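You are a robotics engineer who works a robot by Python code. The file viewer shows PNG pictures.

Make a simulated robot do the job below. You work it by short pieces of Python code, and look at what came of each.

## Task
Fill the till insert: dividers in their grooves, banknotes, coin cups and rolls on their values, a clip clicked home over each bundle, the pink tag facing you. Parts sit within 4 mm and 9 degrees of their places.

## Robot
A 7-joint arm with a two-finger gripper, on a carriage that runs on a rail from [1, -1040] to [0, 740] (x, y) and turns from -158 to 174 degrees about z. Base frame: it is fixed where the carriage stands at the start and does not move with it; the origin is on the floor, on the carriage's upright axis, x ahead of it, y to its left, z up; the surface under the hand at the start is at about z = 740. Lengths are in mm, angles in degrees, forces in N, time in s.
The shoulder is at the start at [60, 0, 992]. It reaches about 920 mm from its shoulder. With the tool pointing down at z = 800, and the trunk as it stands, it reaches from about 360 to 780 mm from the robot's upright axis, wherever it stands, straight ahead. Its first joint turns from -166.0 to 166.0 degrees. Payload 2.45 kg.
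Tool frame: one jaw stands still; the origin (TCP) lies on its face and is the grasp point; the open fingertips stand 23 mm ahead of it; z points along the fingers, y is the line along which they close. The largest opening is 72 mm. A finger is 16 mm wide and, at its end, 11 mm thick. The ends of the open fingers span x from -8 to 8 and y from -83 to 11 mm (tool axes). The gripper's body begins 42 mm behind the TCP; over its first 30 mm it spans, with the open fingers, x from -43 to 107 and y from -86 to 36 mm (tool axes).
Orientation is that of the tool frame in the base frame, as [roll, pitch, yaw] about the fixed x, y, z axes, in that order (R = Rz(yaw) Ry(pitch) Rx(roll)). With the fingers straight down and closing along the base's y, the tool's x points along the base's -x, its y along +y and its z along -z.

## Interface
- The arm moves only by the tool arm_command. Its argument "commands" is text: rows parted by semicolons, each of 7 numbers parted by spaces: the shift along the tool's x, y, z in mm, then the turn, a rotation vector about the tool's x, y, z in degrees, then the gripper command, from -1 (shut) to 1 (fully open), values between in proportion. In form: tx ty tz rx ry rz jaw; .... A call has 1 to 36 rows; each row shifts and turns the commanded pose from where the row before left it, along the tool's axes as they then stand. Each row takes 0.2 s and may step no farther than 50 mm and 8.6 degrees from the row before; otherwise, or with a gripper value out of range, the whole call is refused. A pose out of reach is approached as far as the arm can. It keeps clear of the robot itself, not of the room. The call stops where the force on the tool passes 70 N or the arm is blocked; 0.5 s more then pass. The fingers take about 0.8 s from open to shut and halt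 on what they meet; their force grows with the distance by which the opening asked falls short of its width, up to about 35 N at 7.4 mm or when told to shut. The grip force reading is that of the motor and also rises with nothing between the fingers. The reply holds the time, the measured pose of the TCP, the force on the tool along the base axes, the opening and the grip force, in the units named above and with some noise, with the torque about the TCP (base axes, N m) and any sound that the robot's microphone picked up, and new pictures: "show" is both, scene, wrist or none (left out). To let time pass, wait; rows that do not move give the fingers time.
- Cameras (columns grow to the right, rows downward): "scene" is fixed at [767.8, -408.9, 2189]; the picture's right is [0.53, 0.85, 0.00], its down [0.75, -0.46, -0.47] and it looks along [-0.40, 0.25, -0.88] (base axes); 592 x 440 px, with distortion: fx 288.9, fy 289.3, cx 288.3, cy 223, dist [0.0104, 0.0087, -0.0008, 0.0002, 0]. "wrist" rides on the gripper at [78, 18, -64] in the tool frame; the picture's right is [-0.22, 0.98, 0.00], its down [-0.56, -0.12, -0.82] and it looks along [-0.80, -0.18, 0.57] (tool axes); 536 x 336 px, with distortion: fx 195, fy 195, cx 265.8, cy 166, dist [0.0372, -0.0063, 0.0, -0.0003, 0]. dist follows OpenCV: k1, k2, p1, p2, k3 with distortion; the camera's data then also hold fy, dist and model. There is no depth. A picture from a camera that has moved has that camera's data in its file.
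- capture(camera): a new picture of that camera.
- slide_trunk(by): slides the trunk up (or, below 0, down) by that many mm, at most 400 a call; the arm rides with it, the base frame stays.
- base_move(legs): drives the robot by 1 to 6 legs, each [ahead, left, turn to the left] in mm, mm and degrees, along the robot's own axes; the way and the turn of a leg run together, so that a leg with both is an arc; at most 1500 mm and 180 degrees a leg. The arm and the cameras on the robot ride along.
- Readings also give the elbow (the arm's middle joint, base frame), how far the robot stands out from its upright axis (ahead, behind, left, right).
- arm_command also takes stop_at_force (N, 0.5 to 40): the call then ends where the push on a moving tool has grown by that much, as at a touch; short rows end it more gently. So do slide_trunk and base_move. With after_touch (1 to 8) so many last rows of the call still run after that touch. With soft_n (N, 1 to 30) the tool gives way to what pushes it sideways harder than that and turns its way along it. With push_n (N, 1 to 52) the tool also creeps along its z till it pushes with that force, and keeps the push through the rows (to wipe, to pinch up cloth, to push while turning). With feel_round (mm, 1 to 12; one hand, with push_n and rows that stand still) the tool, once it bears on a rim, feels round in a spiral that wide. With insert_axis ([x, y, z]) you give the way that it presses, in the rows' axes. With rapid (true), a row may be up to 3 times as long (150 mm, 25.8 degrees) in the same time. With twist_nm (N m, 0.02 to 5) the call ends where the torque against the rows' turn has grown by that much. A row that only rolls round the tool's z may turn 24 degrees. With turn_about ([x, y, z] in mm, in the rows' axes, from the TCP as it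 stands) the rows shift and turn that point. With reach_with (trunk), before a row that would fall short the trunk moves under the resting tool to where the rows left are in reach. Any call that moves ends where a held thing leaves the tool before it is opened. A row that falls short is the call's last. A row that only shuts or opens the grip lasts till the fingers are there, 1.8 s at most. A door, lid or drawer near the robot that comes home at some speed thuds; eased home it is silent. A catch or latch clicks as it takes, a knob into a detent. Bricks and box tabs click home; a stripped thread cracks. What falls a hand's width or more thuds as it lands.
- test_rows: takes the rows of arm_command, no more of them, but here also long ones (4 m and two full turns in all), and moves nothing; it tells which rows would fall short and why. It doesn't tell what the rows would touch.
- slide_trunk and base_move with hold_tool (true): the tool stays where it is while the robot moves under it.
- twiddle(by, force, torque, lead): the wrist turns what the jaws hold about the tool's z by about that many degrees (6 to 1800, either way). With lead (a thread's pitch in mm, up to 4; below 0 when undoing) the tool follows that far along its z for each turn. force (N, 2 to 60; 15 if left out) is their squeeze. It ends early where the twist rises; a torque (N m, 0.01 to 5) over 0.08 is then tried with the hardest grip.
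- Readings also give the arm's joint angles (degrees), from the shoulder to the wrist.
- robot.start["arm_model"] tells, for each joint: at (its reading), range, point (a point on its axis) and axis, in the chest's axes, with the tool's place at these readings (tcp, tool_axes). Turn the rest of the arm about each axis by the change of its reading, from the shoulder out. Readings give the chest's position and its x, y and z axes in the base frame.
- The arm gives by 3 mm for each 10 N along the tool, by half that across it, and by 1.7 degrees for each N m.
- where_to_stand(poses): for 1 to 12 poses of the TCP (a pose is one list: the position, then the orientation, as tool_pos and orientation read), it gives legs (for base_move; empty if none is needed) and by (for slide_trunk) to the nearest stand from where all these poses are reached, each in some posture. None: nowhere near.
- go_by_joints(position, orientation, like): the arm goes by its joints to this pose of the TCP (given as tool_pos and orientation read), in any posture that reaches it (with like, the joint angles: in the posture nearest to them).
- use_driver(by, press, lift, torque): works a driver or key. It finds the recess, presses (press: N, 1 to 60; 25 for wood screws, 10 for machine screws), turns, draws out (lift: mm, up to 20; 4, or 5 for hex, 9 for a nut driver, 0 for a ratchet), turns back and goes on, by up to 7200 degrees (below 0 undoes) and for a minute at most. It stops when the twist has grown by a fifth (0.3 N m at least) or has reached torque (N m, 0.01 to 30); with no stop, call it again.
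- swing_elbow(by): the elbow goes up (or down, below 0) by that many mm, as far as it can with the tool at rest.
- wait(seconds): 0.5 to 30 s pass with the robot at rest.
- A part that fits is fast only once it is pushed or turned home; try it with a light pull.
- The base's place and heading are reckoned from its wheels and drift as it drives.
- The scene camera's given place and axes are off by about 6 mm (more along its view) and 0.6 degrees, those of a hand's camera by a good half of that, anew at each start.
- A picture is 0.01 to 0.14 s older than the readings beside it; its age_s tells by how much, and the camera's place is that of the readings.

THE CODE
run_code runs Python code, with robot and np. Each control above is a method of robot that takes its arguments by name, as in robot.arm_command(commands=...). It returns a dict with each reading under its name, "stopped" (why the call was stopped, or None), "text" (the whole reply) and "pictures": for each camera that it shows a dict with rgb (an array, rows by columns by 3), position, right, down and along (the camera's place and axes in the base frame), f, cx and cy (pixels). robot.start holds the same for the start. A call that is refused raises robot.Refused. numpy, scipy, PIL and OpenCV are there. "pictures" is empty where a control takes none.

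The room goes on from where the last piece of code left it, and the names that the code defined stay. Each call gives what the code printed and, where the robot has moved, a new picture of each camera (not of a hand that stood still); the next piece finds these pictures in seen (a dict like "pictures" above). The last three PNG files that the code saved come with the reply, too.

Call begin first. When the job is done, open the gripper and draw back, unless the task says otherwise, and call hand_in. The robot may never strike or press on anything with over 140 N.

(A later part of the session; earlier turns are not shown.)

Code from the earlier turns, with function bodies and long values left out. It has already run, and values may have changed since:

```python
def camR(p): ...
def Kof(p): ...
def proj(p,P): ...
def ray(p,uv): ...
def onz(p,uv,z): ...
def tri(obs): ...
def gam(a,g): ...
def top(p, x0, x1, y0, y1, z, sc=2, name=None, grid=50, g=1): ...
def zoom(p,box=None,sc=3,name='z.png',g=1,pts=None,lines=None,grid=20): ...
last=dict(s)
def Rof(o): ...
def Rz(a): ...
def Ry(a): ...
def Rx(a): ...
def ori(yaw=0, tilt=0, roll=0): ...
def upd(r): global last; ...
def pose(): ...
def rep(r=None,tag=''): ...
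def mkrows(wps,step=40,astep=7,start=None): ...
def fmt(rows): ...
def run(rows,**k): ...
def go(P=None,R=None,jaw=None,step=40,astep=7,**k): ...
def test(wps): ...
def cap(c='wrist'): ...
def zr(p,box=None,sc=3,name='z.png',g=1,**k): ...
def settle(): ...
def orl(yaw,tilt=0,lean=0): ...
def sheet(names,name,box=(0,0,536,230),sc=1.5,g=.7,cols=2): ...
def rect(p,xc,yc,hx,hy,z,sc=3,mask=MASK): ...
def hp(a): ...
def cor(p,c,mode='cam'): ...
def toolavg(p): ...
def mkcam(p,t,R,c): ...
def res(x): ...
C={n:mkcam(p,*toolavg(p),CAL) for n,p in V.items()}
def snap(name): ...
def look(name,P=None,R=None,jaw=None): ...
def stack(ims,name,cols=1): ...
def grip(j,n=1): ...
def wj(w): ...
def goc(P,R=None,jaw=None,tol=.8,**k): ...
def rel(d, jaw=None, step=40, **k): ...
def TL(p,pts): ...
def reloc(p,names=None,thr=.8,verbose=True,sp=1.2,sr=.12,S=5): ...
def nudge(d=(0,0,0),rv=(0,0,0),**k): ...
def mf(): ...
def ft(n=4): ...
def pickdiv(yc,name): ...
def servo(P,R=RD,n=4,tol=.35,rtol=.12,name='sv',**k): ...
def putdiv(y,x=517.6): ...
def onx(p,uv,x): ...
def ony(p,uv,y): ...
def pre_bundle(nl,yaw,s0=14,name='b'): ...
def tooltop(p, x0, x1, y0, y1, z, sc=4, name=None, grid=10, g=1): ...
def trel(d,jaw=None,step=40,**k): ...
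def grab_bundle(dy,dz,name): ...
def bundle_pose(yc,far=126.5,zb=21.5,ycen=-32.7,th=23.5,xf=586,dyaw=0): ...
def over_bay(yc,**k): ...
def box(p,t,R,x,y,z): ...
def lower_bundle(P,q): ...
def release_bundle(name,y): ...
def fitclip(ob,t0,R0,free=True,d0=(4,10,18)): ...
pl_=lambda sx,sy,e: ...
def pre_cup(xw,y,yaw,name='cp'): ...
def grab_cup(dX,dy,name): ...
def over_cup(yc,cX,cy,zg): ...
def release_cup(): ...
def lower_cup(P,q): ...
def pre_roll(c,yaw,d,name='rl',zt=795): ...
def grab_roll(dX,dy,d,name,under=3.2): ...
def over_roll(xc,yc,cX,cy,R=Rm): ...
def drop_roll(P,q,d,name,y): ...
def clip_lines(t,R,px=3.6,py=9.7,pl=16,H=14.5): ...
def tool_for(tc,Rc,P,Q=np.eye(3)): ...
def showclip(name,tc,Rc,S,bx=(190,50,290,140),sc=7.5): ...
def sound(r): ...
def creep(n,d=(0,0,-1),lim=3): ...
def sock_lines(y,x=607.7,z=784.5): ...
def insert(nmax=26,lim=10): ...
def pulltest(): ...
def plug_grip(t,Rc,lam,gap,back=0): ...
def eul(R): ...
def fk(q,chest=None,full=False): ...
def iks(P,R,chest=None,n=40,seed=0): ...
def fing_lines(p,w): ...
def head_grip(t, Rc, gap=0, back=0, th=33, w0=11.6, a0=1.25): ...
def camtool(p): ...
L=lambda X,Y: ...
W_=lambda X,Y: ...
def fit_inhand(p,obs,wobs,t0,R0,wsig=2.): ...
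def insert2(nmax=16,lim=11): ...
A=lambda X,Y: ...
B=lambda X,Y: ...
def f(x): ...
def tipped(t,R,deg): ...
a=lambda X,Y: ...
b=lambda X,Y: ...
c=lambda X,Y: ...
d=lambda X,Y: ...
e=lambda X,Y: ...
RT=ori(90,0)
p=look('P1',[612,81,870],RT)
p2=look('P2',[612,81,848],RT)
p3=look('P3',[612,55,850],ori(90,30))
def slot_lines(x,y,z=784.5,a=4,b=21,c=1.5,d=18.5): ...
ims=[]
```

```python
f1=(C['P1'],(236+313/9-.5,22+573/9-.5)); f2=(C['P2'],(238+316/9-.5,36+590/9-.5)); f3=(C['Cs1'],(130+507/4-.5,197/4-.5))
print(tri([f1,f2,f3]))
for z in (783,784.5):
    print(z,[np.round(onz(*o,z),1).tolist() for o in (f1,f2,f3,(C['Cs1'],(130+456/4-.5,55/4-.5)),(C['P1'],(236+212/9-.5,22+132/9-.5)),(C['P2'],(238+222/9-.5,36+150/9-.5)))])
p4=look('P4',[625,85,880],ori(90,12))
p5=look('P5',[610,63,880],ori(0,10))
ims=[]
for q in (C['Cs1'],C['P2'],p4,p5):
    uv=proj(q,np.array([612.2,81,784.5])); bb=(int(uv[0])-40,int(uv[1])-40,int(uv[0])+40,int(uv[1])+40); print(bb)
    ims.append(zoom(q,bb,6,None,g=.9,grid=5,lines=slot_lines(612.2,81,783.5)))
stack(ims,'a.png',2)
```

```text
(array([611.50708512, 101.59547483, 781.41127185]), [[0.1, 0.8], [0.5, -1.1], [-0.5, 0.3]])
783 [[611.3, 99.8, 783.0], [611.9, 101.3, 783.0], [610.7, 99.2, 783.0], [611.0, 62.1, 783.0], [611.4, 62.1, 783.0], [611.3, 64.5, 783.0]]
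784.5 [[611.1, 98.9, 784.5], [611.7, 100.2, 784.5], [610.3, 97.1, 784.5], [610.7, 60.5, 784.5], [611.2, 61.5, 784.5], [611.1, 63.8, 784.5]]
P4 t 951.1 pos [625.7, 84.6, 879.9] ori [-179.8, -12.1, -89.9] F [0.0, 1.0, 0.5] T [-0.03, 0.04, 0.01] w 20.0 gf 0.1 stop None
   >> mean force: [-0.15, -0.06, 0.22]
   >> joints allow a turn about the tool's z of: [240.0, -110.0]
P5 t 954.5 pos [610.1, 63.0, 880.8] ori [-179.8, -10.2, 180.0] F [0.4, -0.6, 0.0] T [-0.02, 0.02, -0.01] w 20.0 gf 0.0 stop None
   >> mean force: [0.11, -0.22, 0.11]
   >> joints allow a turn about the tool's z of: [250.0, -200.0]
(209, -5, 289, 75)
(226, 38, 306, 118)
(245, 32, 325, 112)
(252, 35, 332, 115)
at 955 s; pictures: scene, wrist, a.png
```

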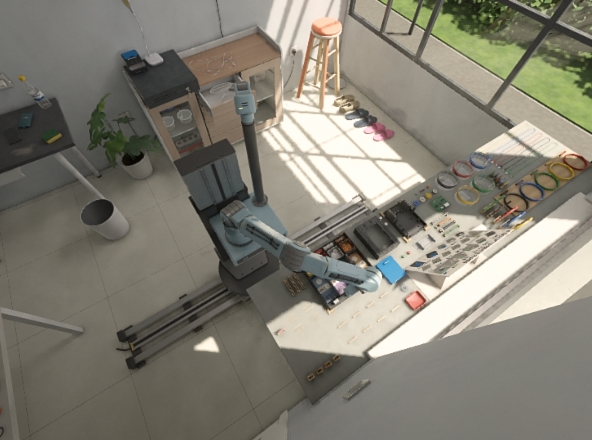

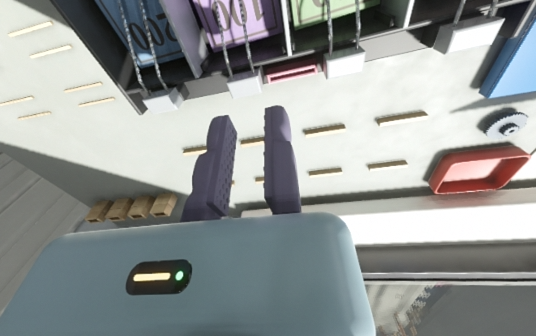

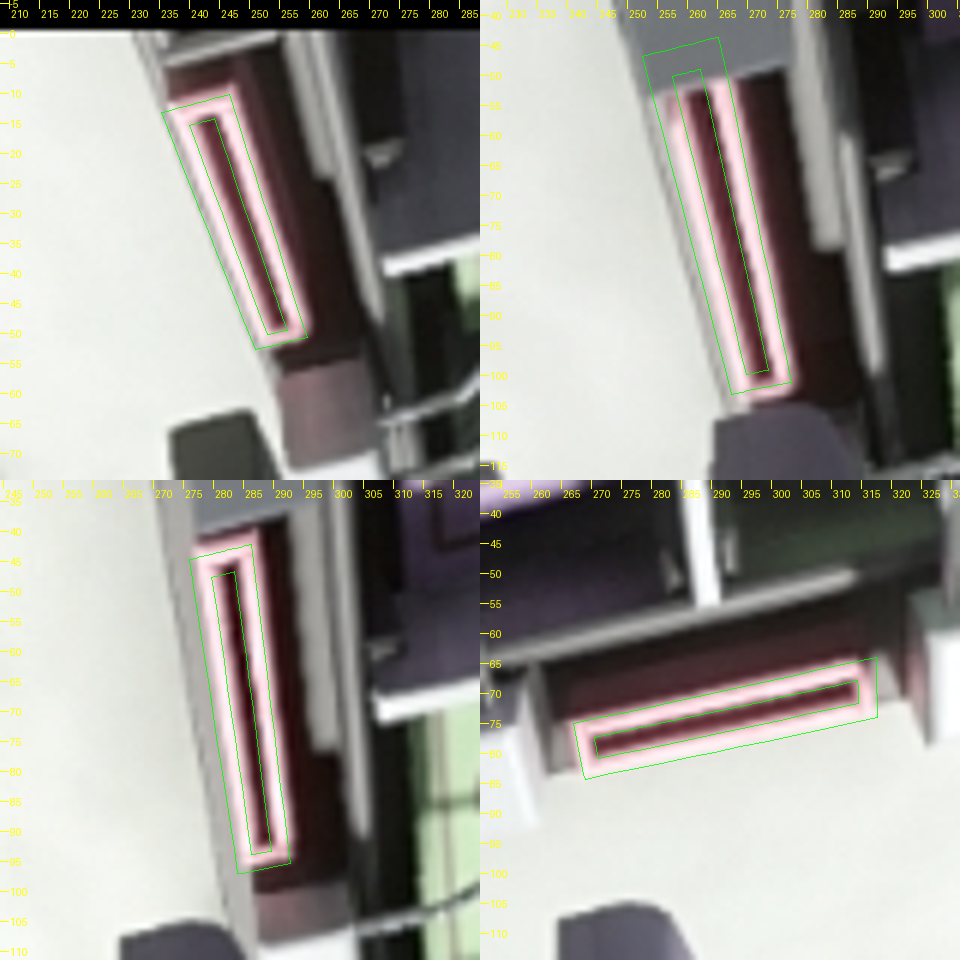

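```python
j=wj(14)
run(mkrows([([600,-120,900],ori(45,0),j),([572,-326.3,870],RT,j)],30,7)); settle(); rep(); print(last['joint angles'])
go([571.5,-326.3,820],RT,step=8,stop_at_force=3); settle(); p=snap('T2'); rep()
def card_lines(t,R=np.eye(3),h=47): return box(None,t,R,(-1,1),(-18,18),(0,-h))
tT=np.array([575.6,-326.3,789.3]); RTg=Ry(1.9)
bx5=(215,30,315,160)
stack([zoom(p,bx5,6.5,None,g=.8,grid=5),zoom(p,bx5,6.5,None,g=.8,grid=5,lines=card_lines(tT,RTg))],'a.png',2)
```

```text
t 958.4 pos [568.9, -326.9, 865.9] ori [-180.0, 0.4, -90.0] F [0.0, 0.2, -0.4] T [0.01, -0.03, 0.01] w 13.8 gf 0.2 stop None
   >> mean force: [0.14, -0.5, -0.2]
   >> joints allow a turn about the tool's z of: [360.0, -100.0]
[43.3, 56.0, 53.8, 103.6, -73.6, 61.2, -69.1]
 t 961.3 pos [571.8, -325.8, 821.1] ori [179.9, -0.1, -90.1] F [0.7, -0.4, -0.6] T [0.01, -0.01, -0.04] w 13.8 gf 0.0 stop None
   >> mean force: [0.0, 0.14, -0.3]
   >> joints allow a turn about the tool's z of: [360.0, -100.0]
at 961 s; pictures: scene, wrist, a.png
```

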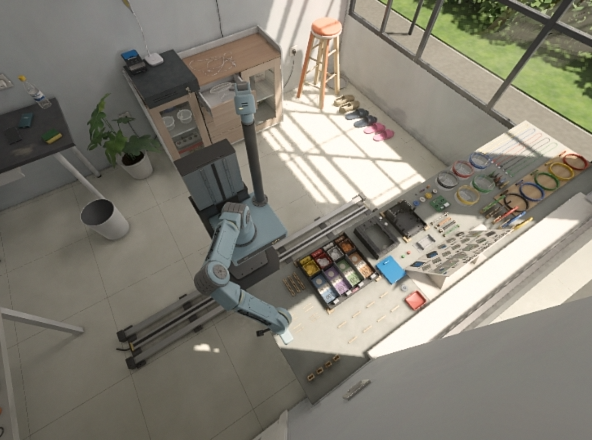

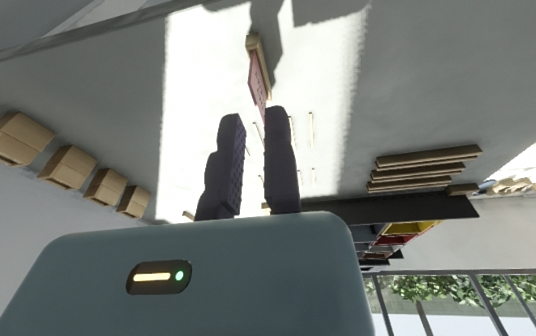

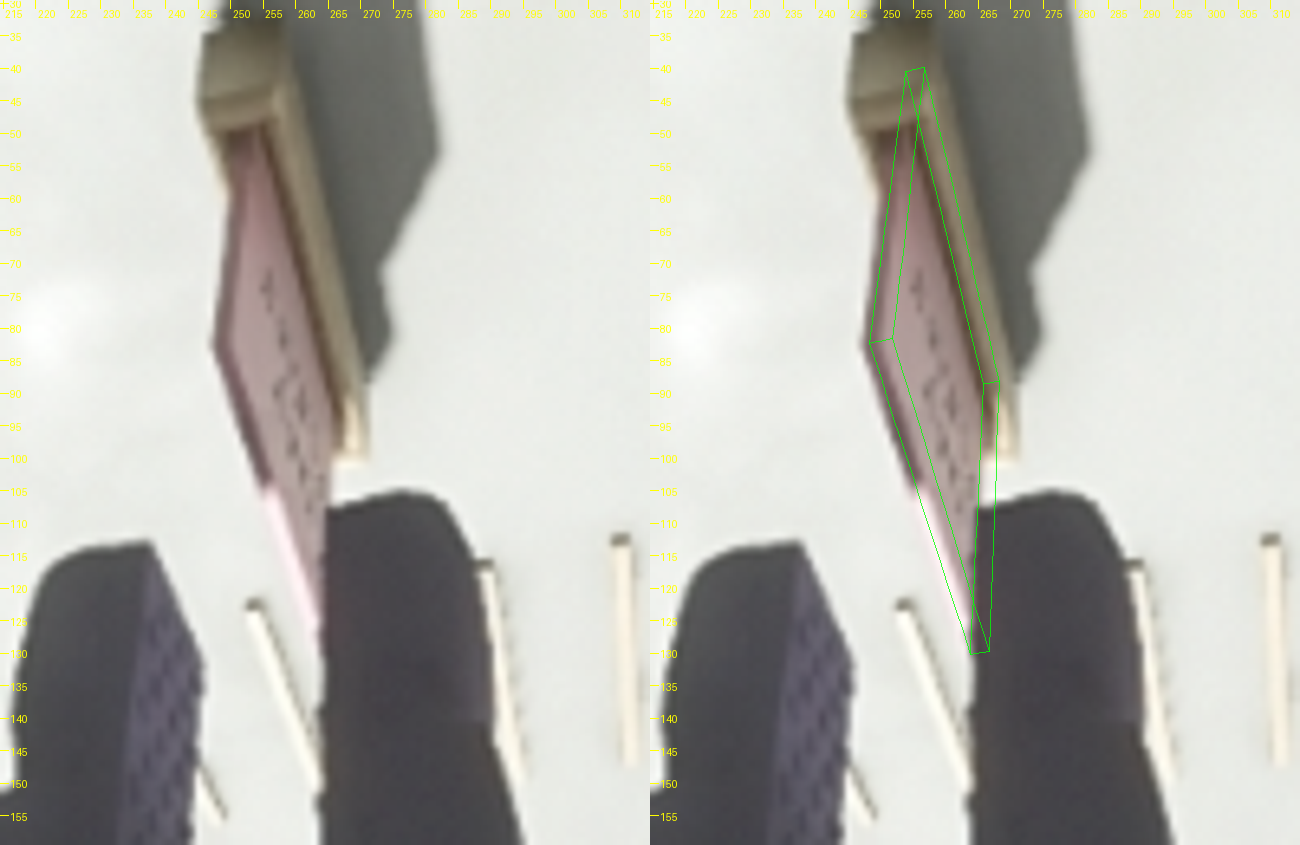

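```python
rel((0,-.5,-20.3),step=5,stop_at_force=2.5); settle(); rep()
nudge((2.9,0,0)); settle(); p=snap('T3'); rep()
for w in (9,5,1.5): grip(wj(w),2)
grip(-1,2); settle(); p2=snap('T4'); rep()
stack([zoom(p,bx5,6.5,None,g=.8,grid=5),zoom(p2,bx5,6.5,None,g=.8,grid=5)],'a.png',2)
```

```text
t 963.1 pos [573.9, -326.9, 801.7] ori [179.9, -0.1, -90.1] F [-0.1, 0.3, -0.3] T [0.01, -0.02, 0.0] w 13.8 gf 0.0 stop None
   >> mean force: [-0.32, 0.09, -0.11]
   >> joints allow a turn about the tool's z of: [360.0, -110.0]
 t 964.1 pos [575.8, -327.0, 800.2] ori [179.9, -0.1, -90.1] F [-0.6, -0.1, 0.3] T [0.02, 0.0, -0.03] w 13.8 gf 0.1 stop None
   >> mean force: [0.16, -0.19, 0.17]
   >> joints allow a turn about the tool's z of: [360.0, -110.0]
 t 969.2 pos [575.8, -327.1, 800.3] ori [179.9, -0.1, -90.1] F [-0.8, 0.2, 0.2] T [-0.02, 0.02, -0.01] w 1.6 gf 31.0 stop None
   >> mean force: [-0.11, 0.25, -0.02]
   >> joints allow a turn about the tool's z of: [360.0, -110.0]
at 969 s; pictures: scene, wrist, a.png
```

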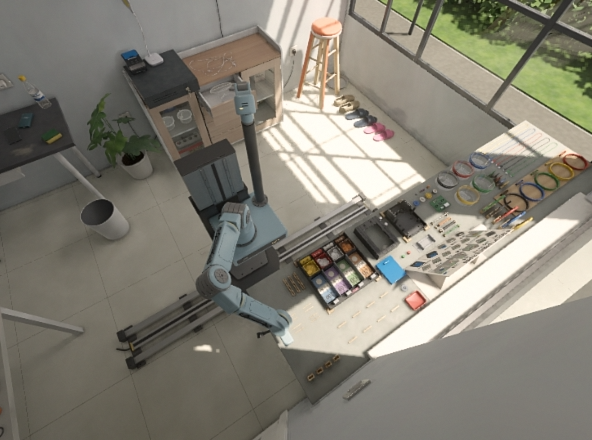

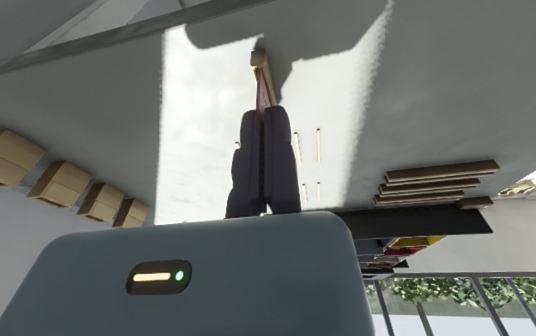

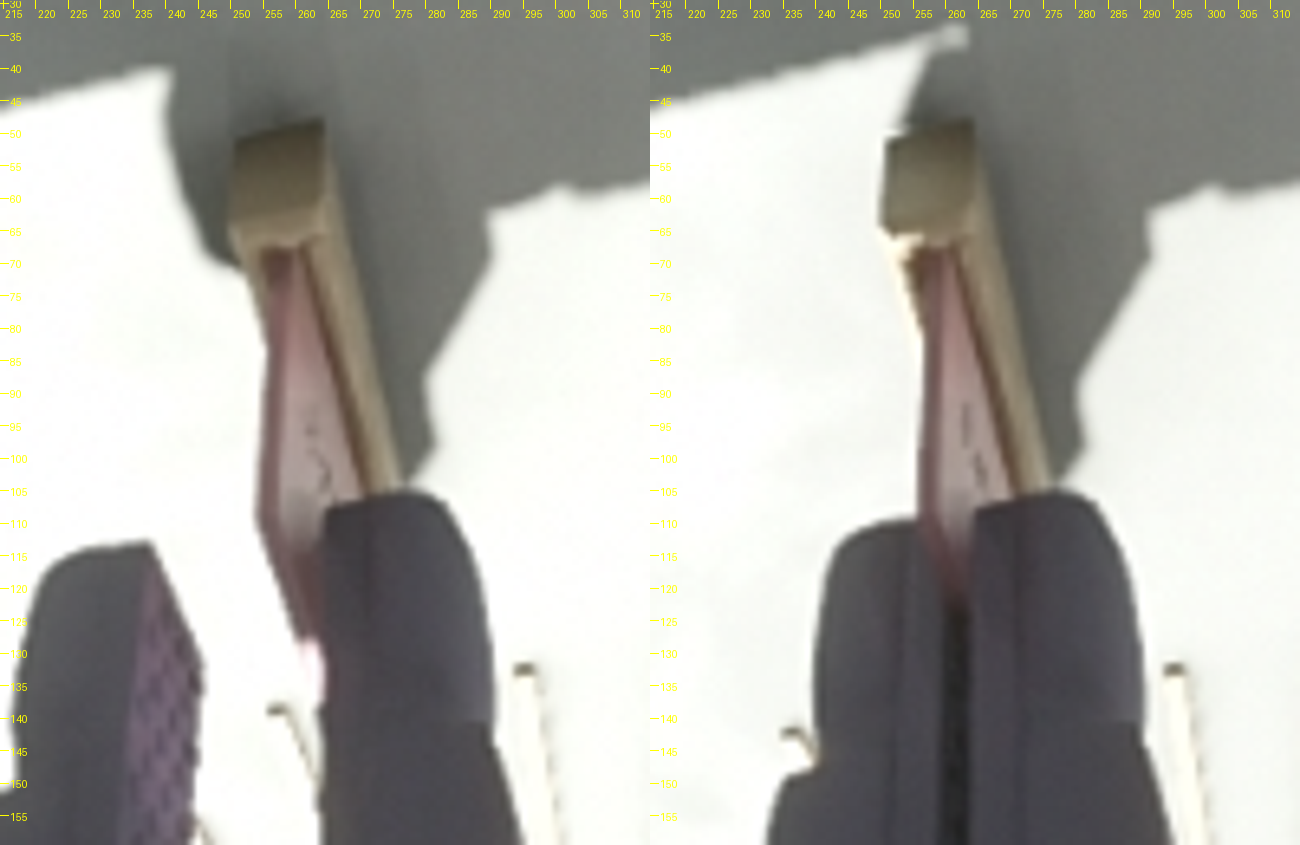

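```python
tG,RG=C['T4']['tool']; print(tG)
rel((0,0,20),step=4,stop_at_force=3); rep()
rel((0,0,60),step=15); settle(); p=snap('T5'); rep()
ims=[snap('tmp')['rgb'].astype(float) for _ in range(5)]
p['rgb']=np.mean(ims,0).astype(np.uint8)
t,R=p['tool']
tcT=RG.T@(np.array([tG[0]+.1,-326.3,789.3])-tG); RcT=RG.T; print(tcT)
bx6=(235,40,295,135)
stack([zoom(p,bx6,9,None,g=.8,grid=5),zoom(p,bx6,9,None,g=.8,grid=5,lines=card_lines(t+R@tcT,R@RcT))],'a.png',2)
```

```text
[ 575.59040267 -326.77012975  799.73417924]
 t 970.7 pos [574.1, -328.0, 819.8] ori [179.9, -0.1, -90.1] F [-0.7, -0.9, 0.7] T [0.01, 0.03, 0.01] w 1.6 gf 30.6 stop None
   >> joints allow a turn about the tool's z of: [360.0, -100.0]
 t 972.5 pos [573.9, -328.7, 880.4] ori [179.9, -0.1, -90.1] F [0.5, 0.2, 0.6] T [-0.01, -0.05, -0.03] w 1.6 gf 31.0 stop None
   >> mean force: [0.52, -0.25, -0.33]
   >> joints allow a turn about the tool's z of: [360.0, -100.0]
[-0.48902165 -0.13403767 10.43292913]
at 973 s; pictures: scene, wrist, a.png
```

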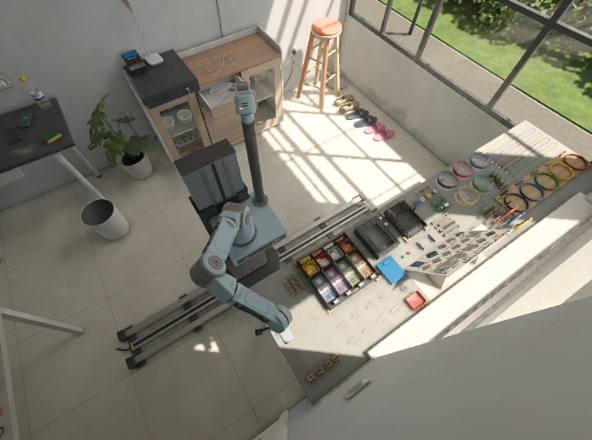

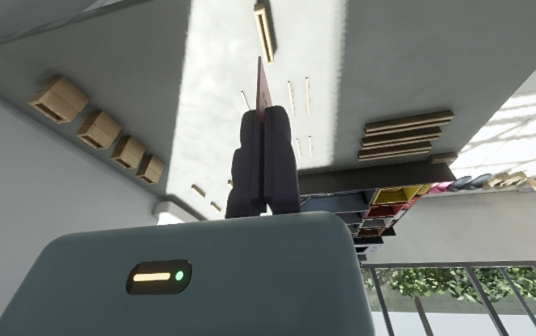

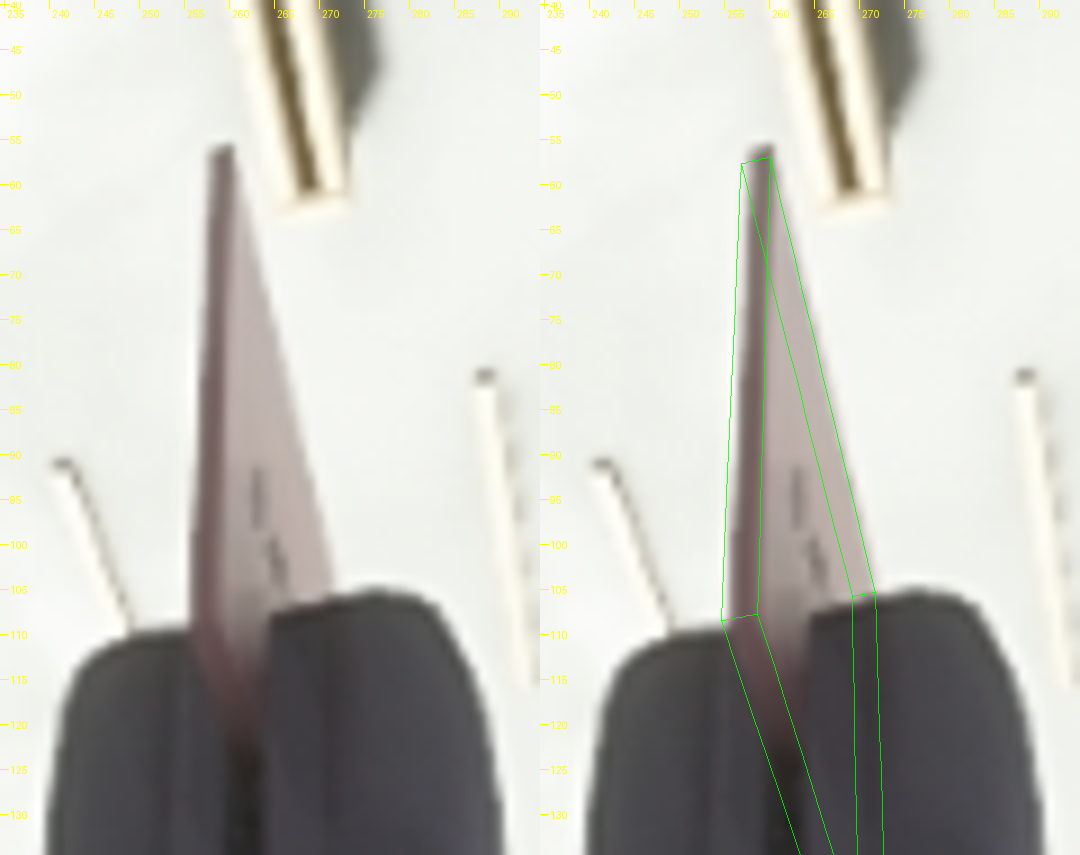

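```python
tcT=np.array([-.5,.2,10.4]); RcT=RT.T
PT=np.array([611.6,80.2,0])
run(mkrows([([590,-200,905],RT,None),(PT+[0,0,900],RT,None)],30,7)); settle(); rep()
go(PT+[0,0,851],RT,step=8,stop_at_force=2.5); settle(); rep()
def showtag(name,bx=(240,35,300,125)):
    p=snap(name); t,R=p['tool']; print('bottom',np.round(t+R@(tcT+[0,0,48]),1))
    cl=box(None,t+R@tcT,R@RcT,(-.8,.8),(-18,18),(-48,-48))[0]
    stack([zoom(p,bx,9,None,g=.9,grid=5),zoom(p,bx,9,None,g=.9,grid=5,lines=slot_lines(611.4,80.7,783)+[cl])],'a.png',2); return p
showtag('T6');
```

```text
t 976.5 pos [614.3, 83.5, 900.4] ori [-179.8, -0.1, -90.1] F [0.5, 0.7, -0.6] T [-0.02, -0.02, -0.04] w 1.6 gf 30.8 stop None
   >> mean force: [0.01, -0.08, -0.01]
   >> joints allow a turn about the tool's z of: [330.0, -120.0]
 t 979.4 pos [611.4, 79.4, 851.5] ori [-179.8, -0.1, -90.1] F [0.8, -0.6, -0.4] T [0.01, 0.0, 0.04] w 1.6 gf 30.8 stop None
   >> mean force: [0.14, 0.32, -0.41]
   >> joints allow a turn about the tool's z of: [330.0, -120.0]
bottom [610.8  78.9 792. ]
at 979 s; pictures: scene, wrist, a.png
```

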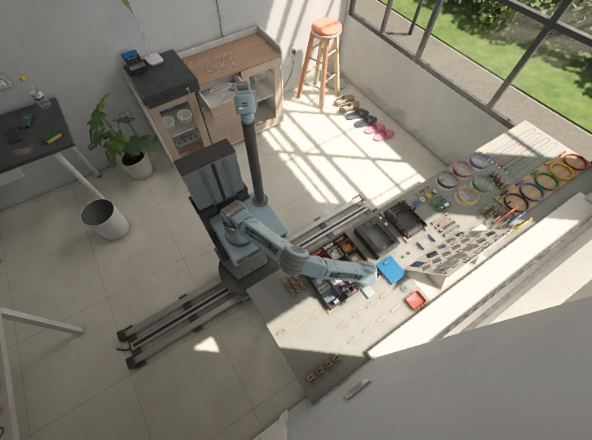

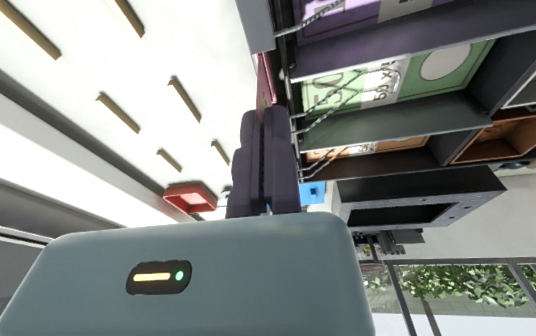

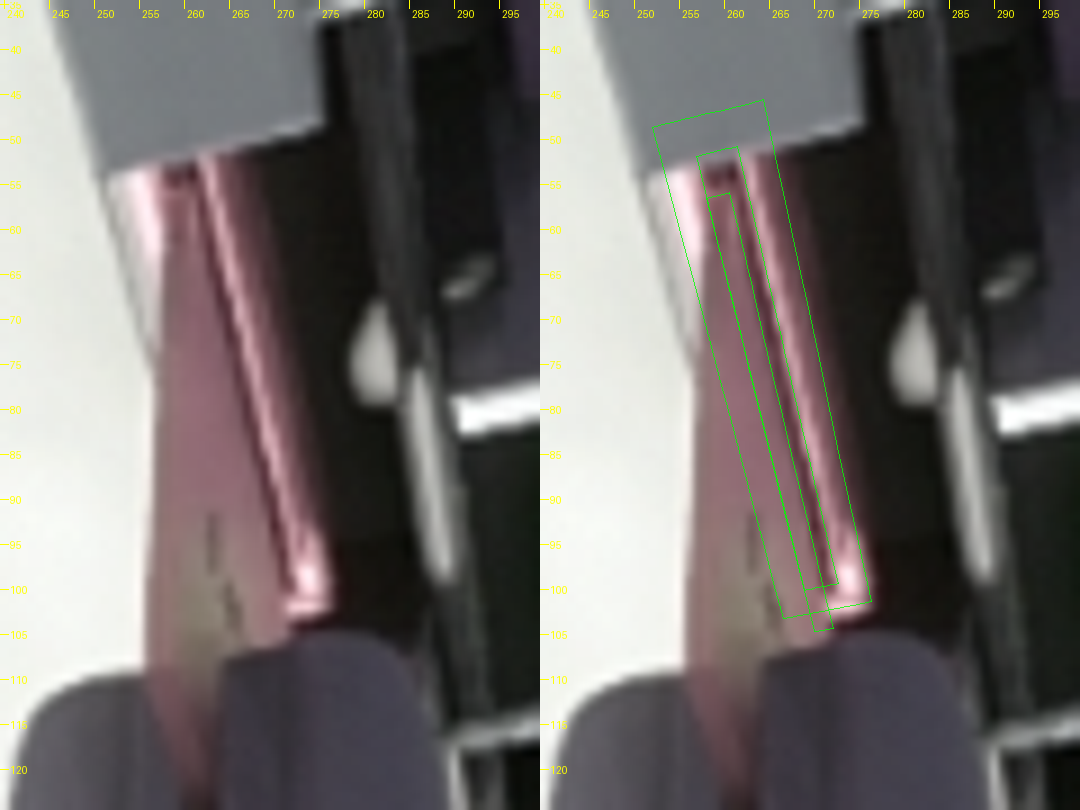

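```python
nudge((.6,1.3,-6.5),stop_at_force=2.5); settle(); rep()
showtag('T7')
F=creep(7,(0,0,-1),lim=1.5)
p=snap('T8'); t,R=p['tool']; print('bottom',np.round(t+R@(tcT+[0,0,48]),1))
stack([zoom(C['T7'],(240,35,300,125),9,None,g=.9,grid=5),zoom(p,(240,35,300,125),9,None,g=.9,grid=5)],'b.png',2)
```

```text
t 980.7 pos [611.2, 80.3, 843.7] ori [-179.8, -0.1, -90.1] F [1.1, 0.6, 0.6] T [-0.01, 0.01, 0.0] w 1.6 gf 30.8 stop None
   >> mean force: [0.02, -0.05, 0.04]
   >> joints allow a turn about the tool's z of: [330.0, -120.0]
bottom [611.2  80.6 784. ]
[611.3, 79.5, 843.2] [-0.   0.2 -0.1] [0.01, 0.01, -0.01] []
[610.5, 79.4, 841.2] [ 0.4 -0.  -0.2] [0.0, -0.01, 0.03] []
[610.5, 79.4, 841.3] [ 0.2  0.1 -0.3] [-0.04, -0.01, -0.01] []
[611.8, 80.3, 841.2] [ 0.3  0.2 -0.2] [-0.04, 0.01, -0.02] []
[611.8, 79.9, 838.6] [ 0.1 -0.  -0.2] [0.01, 0.01, 0.0] []
[610.8, 79.5, 837.5] [-0.2  0.3 -0.2] [0.02, -0.02, -0.01] []
[611.1, 78.6, 837.4] [ 0.6 -0.  -0.1] [0.03, -0.04, 0.03] []
bottom [611.1  78.8 778. ]
at 987 s; pictures: scene, wrist, a.png, b.png
```

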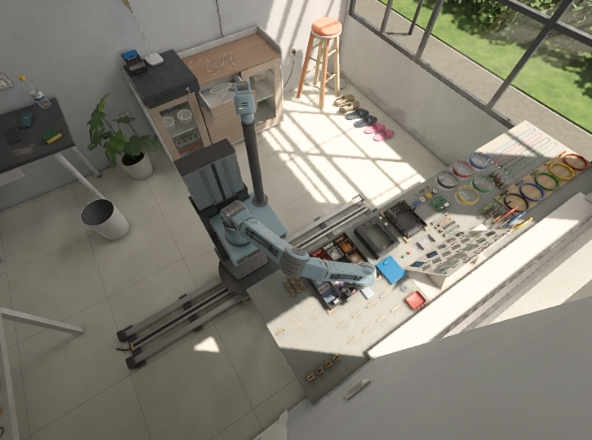

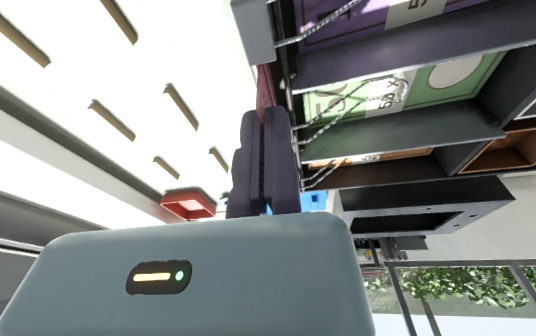

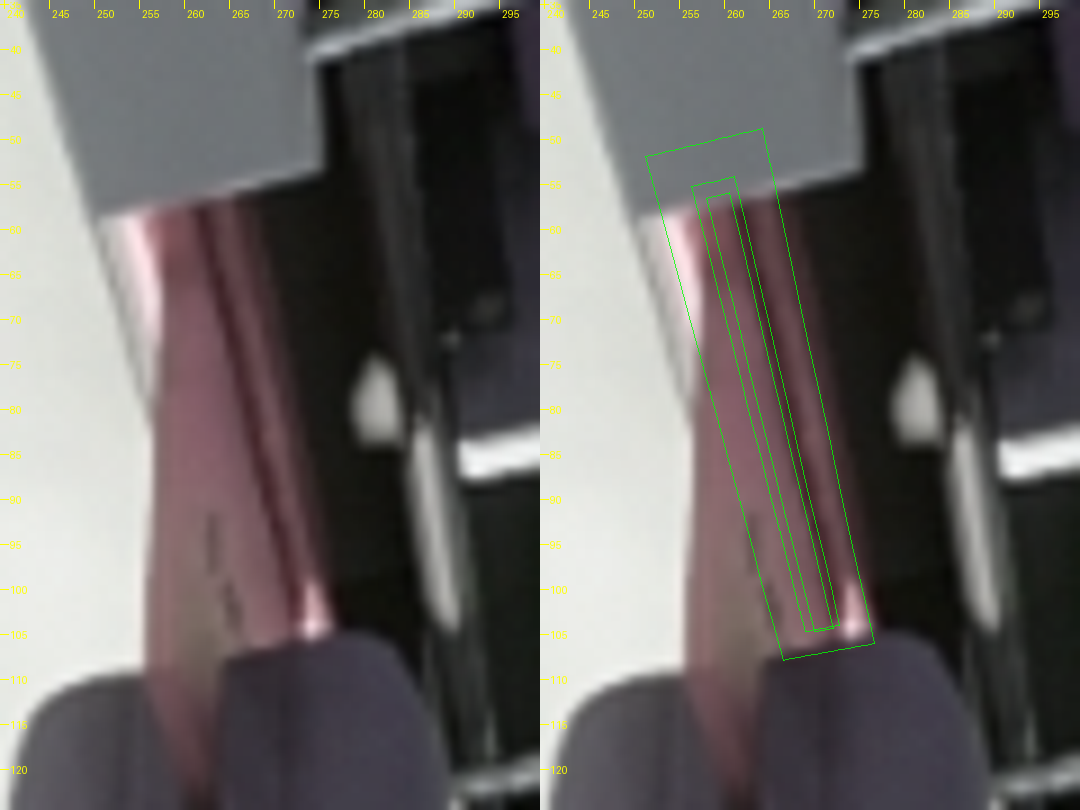

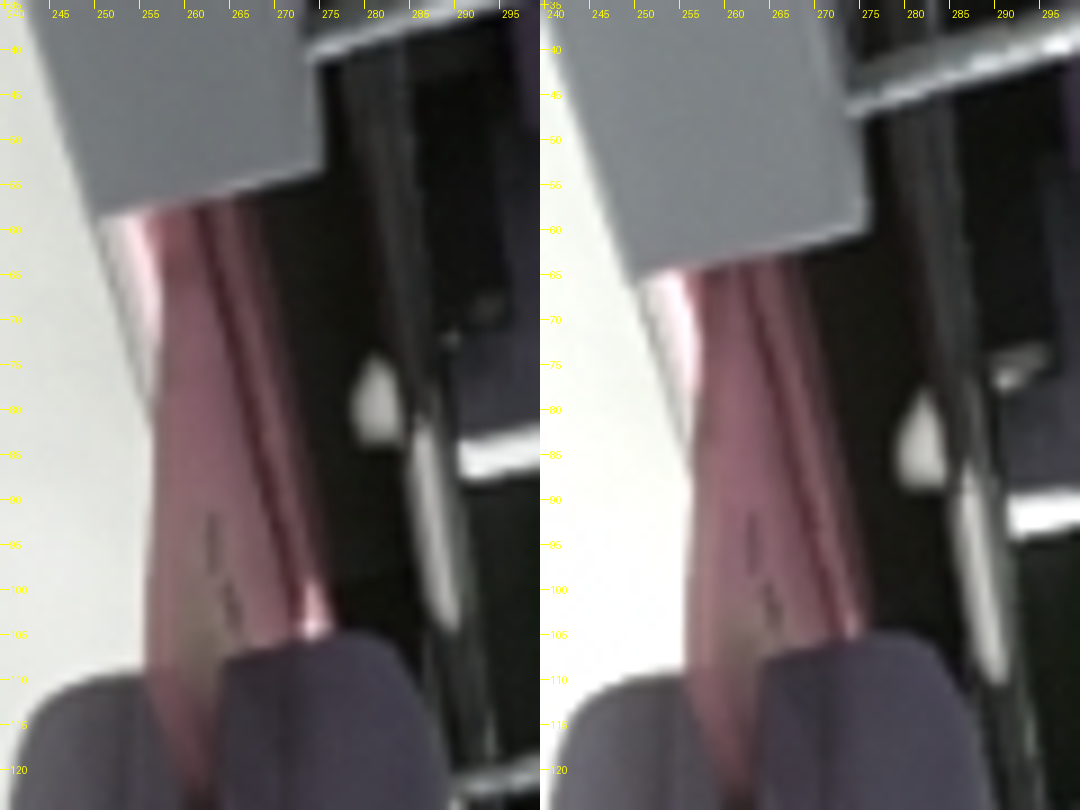

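```python
F=creep(22,(0,0,-1),lim=2.5)
p=snap('T9'); t,R=p['tool']; print('bottom',np.round(t+R@(tcT+[0,0,48]),1))
zoom(p,(230,35,310,135),8,'a.png',g=.8,grid=5);
```

```text
[610.4, 79.2, 835.2] [ 0.2  0.  -0.3] [0.01, -0.03, -0.05] []
[610.9, 80.5, 835.1] [ 0.1  0.4 -0.1] [-0.03, -0.03, 0.01] []
[612.1, 79.0, 833.3] [ 0.  -0.1 -0.3] [0.02, -0.03, 0.0] []
[611.2, 80.1, 832.2] [-0.1 -0.3 -0.2] [-0.03, 0.0, -0.03] []
[611.2, 80.1, 832.3] [ 0.2  0.1 -0.1] [0.0, -0.02, 0.0] []
[611.6, 79.9, 831.5] [ 0.8 -0.2  0.1] [-0.01, -0.03, 0.0] []
[611.6, 80.0, 831.0] [0.8 0.4 1.2] [-0.07, -0.01, 0.01] []
[611.6, 80.0, 831.0] [-0.1 -0.   2.3] [-0.03, 0.0, 0.04] []
[612.0, 79.9, 831.0] [-0.9  0.5  4.5] [-0.05, 0.02, -0.01] []
bottom [611.1  80.1 771.8]
at 995 s; pictures: scene, wrist, a.png
```

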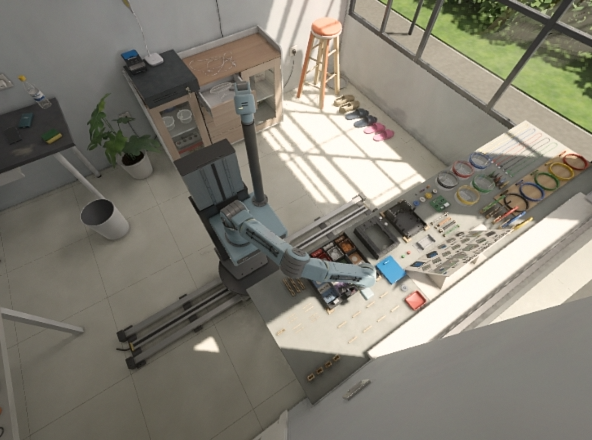

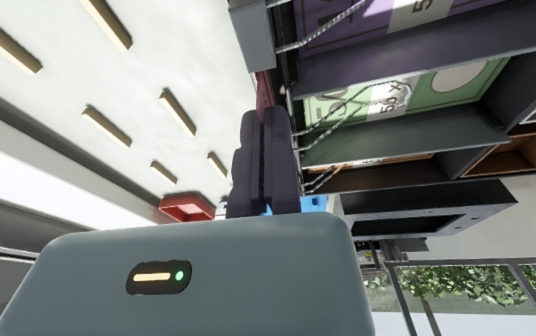

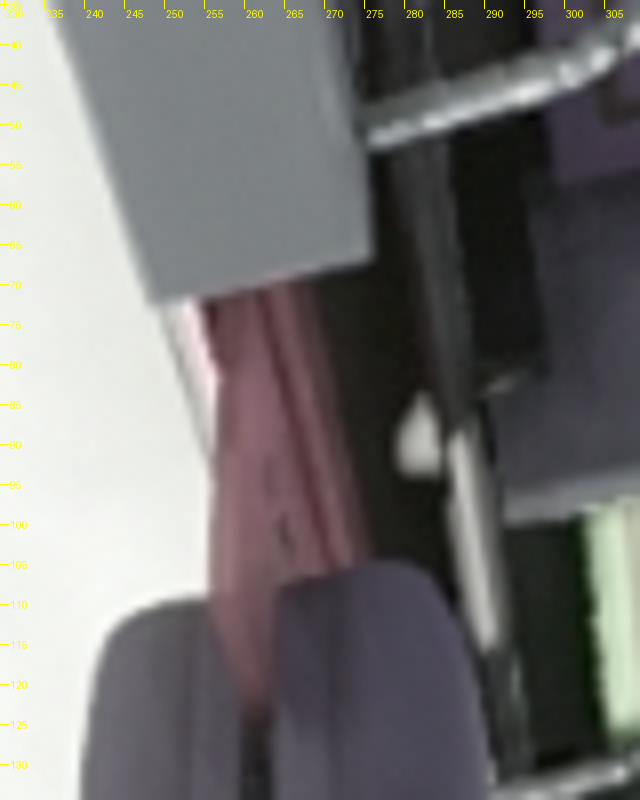

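```python
nudge((0,0,1.2))
for w in (4,8,14): grip(wj(w),2)
settle(); rep()
trel((0,2.5,0),stop_at_force=3)
rel((0,0,25),step=5,stop_at_force=2.5); rep()
rel((0,0,60),step=20)
p=look('F1',[560,75,900],ori(0,-5),jaw=1)
zoom(p,None,2.6,'a.png',g=.8,grid=0);
```

```text
t 998.6 pos [612.8, 79.6, 829.2] ori [179.5, 0.2, -90.1] F [0.9, 0.6, 0.1] T [-0.01, 0.0, -0.01] w 13.7 gf 0.1 stop None
   >> mean force: [0.69, 0.21, -0.05]
   >> joints allow a turn about the tool's z of: [330.0, -120.0]
 t 1000.6 pos [608.5, 80.6, 854.9] ori [179.7, 0.1, -90.0] F [-0.9, 0.0, 0.6] T [0.0, -0.02, -0.02] w 13.7 gf 0.1 stop None
   >> joints allow a turn about the tool's z of: [330.0, -120.0]
F1 t 1005.0 pos [559.8, 74.8, 900.2] ori [-179.7, 5.2, -180.0] F [-0.6, 0.4, -0.1] T [-0.04, -0.02, 0.0] w 72.2 gf 0.1 stop None
   >> mean force: [0.09, -0.16, -0.06]
   >> joints allow a turn about the tool's z of: [250.0, -220.0]
at 1005 s; pictures: scene, wrist, a.png
```

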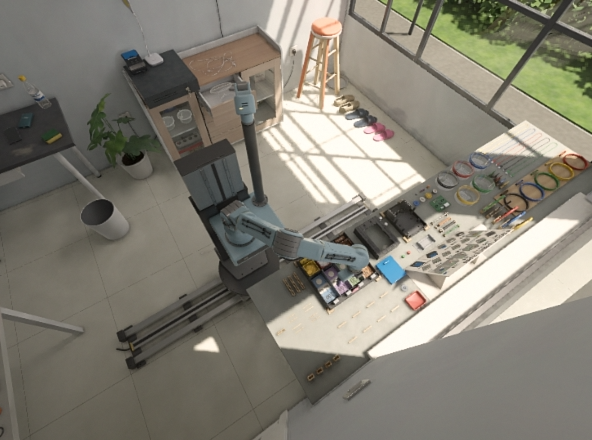

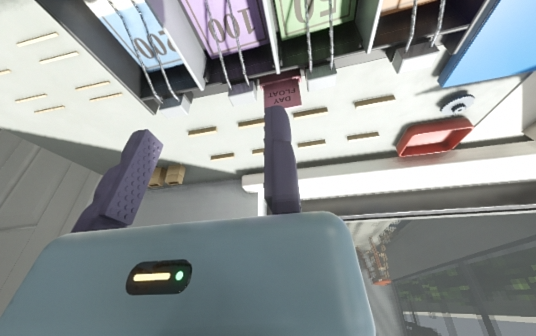

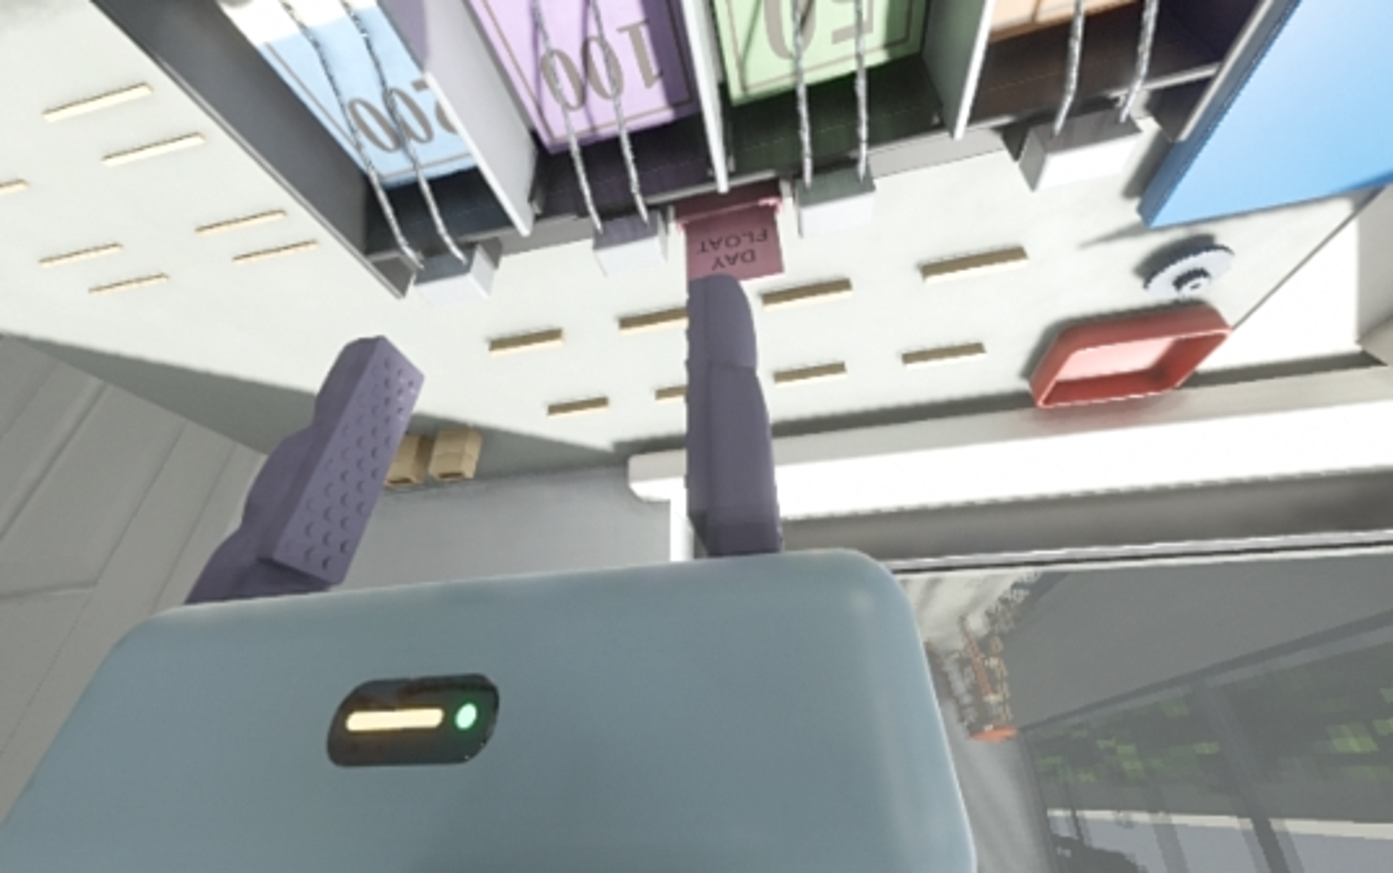

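```python
print(test([([470,80,940],ori(0,30),None),([380,80,930],ori(0,30),None)]))
p1=look('F2',[545,70,935],ori(0,35))
p2=look('F3',[420,70,915],ori(0,35))
stack([zoom(p1,(90,0,470,215),3.6,None,g=.75,grid=0).rotate(180),zoom(p2,(90,0,470,215),3.6,None,g=.75,grid=0).rotate(180)],'a.png',1)
stack([top(p1,440,640,-90,250,756,3.2,None,50,g=.75),top(p2,300,500,-90,250,765,3.2,None,50,g=.75)],'b.png',1)
```

```text
every row is in reach
F2 t 1007.1 pos [544.4, 71.0, 935.4] ori [179.7, -35.0, 179.8] F [-0.6, -0.3, 0.1] T [-0.01, 0.01, -0.02] w 72.2 gf 0.1 stop None
   >> mean force: [0.14, -0.05, 0.05]
   >> joints allow a turn about the tool's z of: [250.0, -180.0]
F3 t 1008.9 pos [420.2, 69.5, 916.1] ori [-179.8, -35.1, -179.9] F [0.1, -0.6, 0.8] T [-0.02, 0.01, -0.01] w 72.2 gf 0.1 stop None
   >> mean force: [0.3, -0.27, 0.14]
   >> joints allow a turn about the tool's z of: [260.0, -220.0]
at 1009 s; pictures: scene, wrist, a.png, b.png
```

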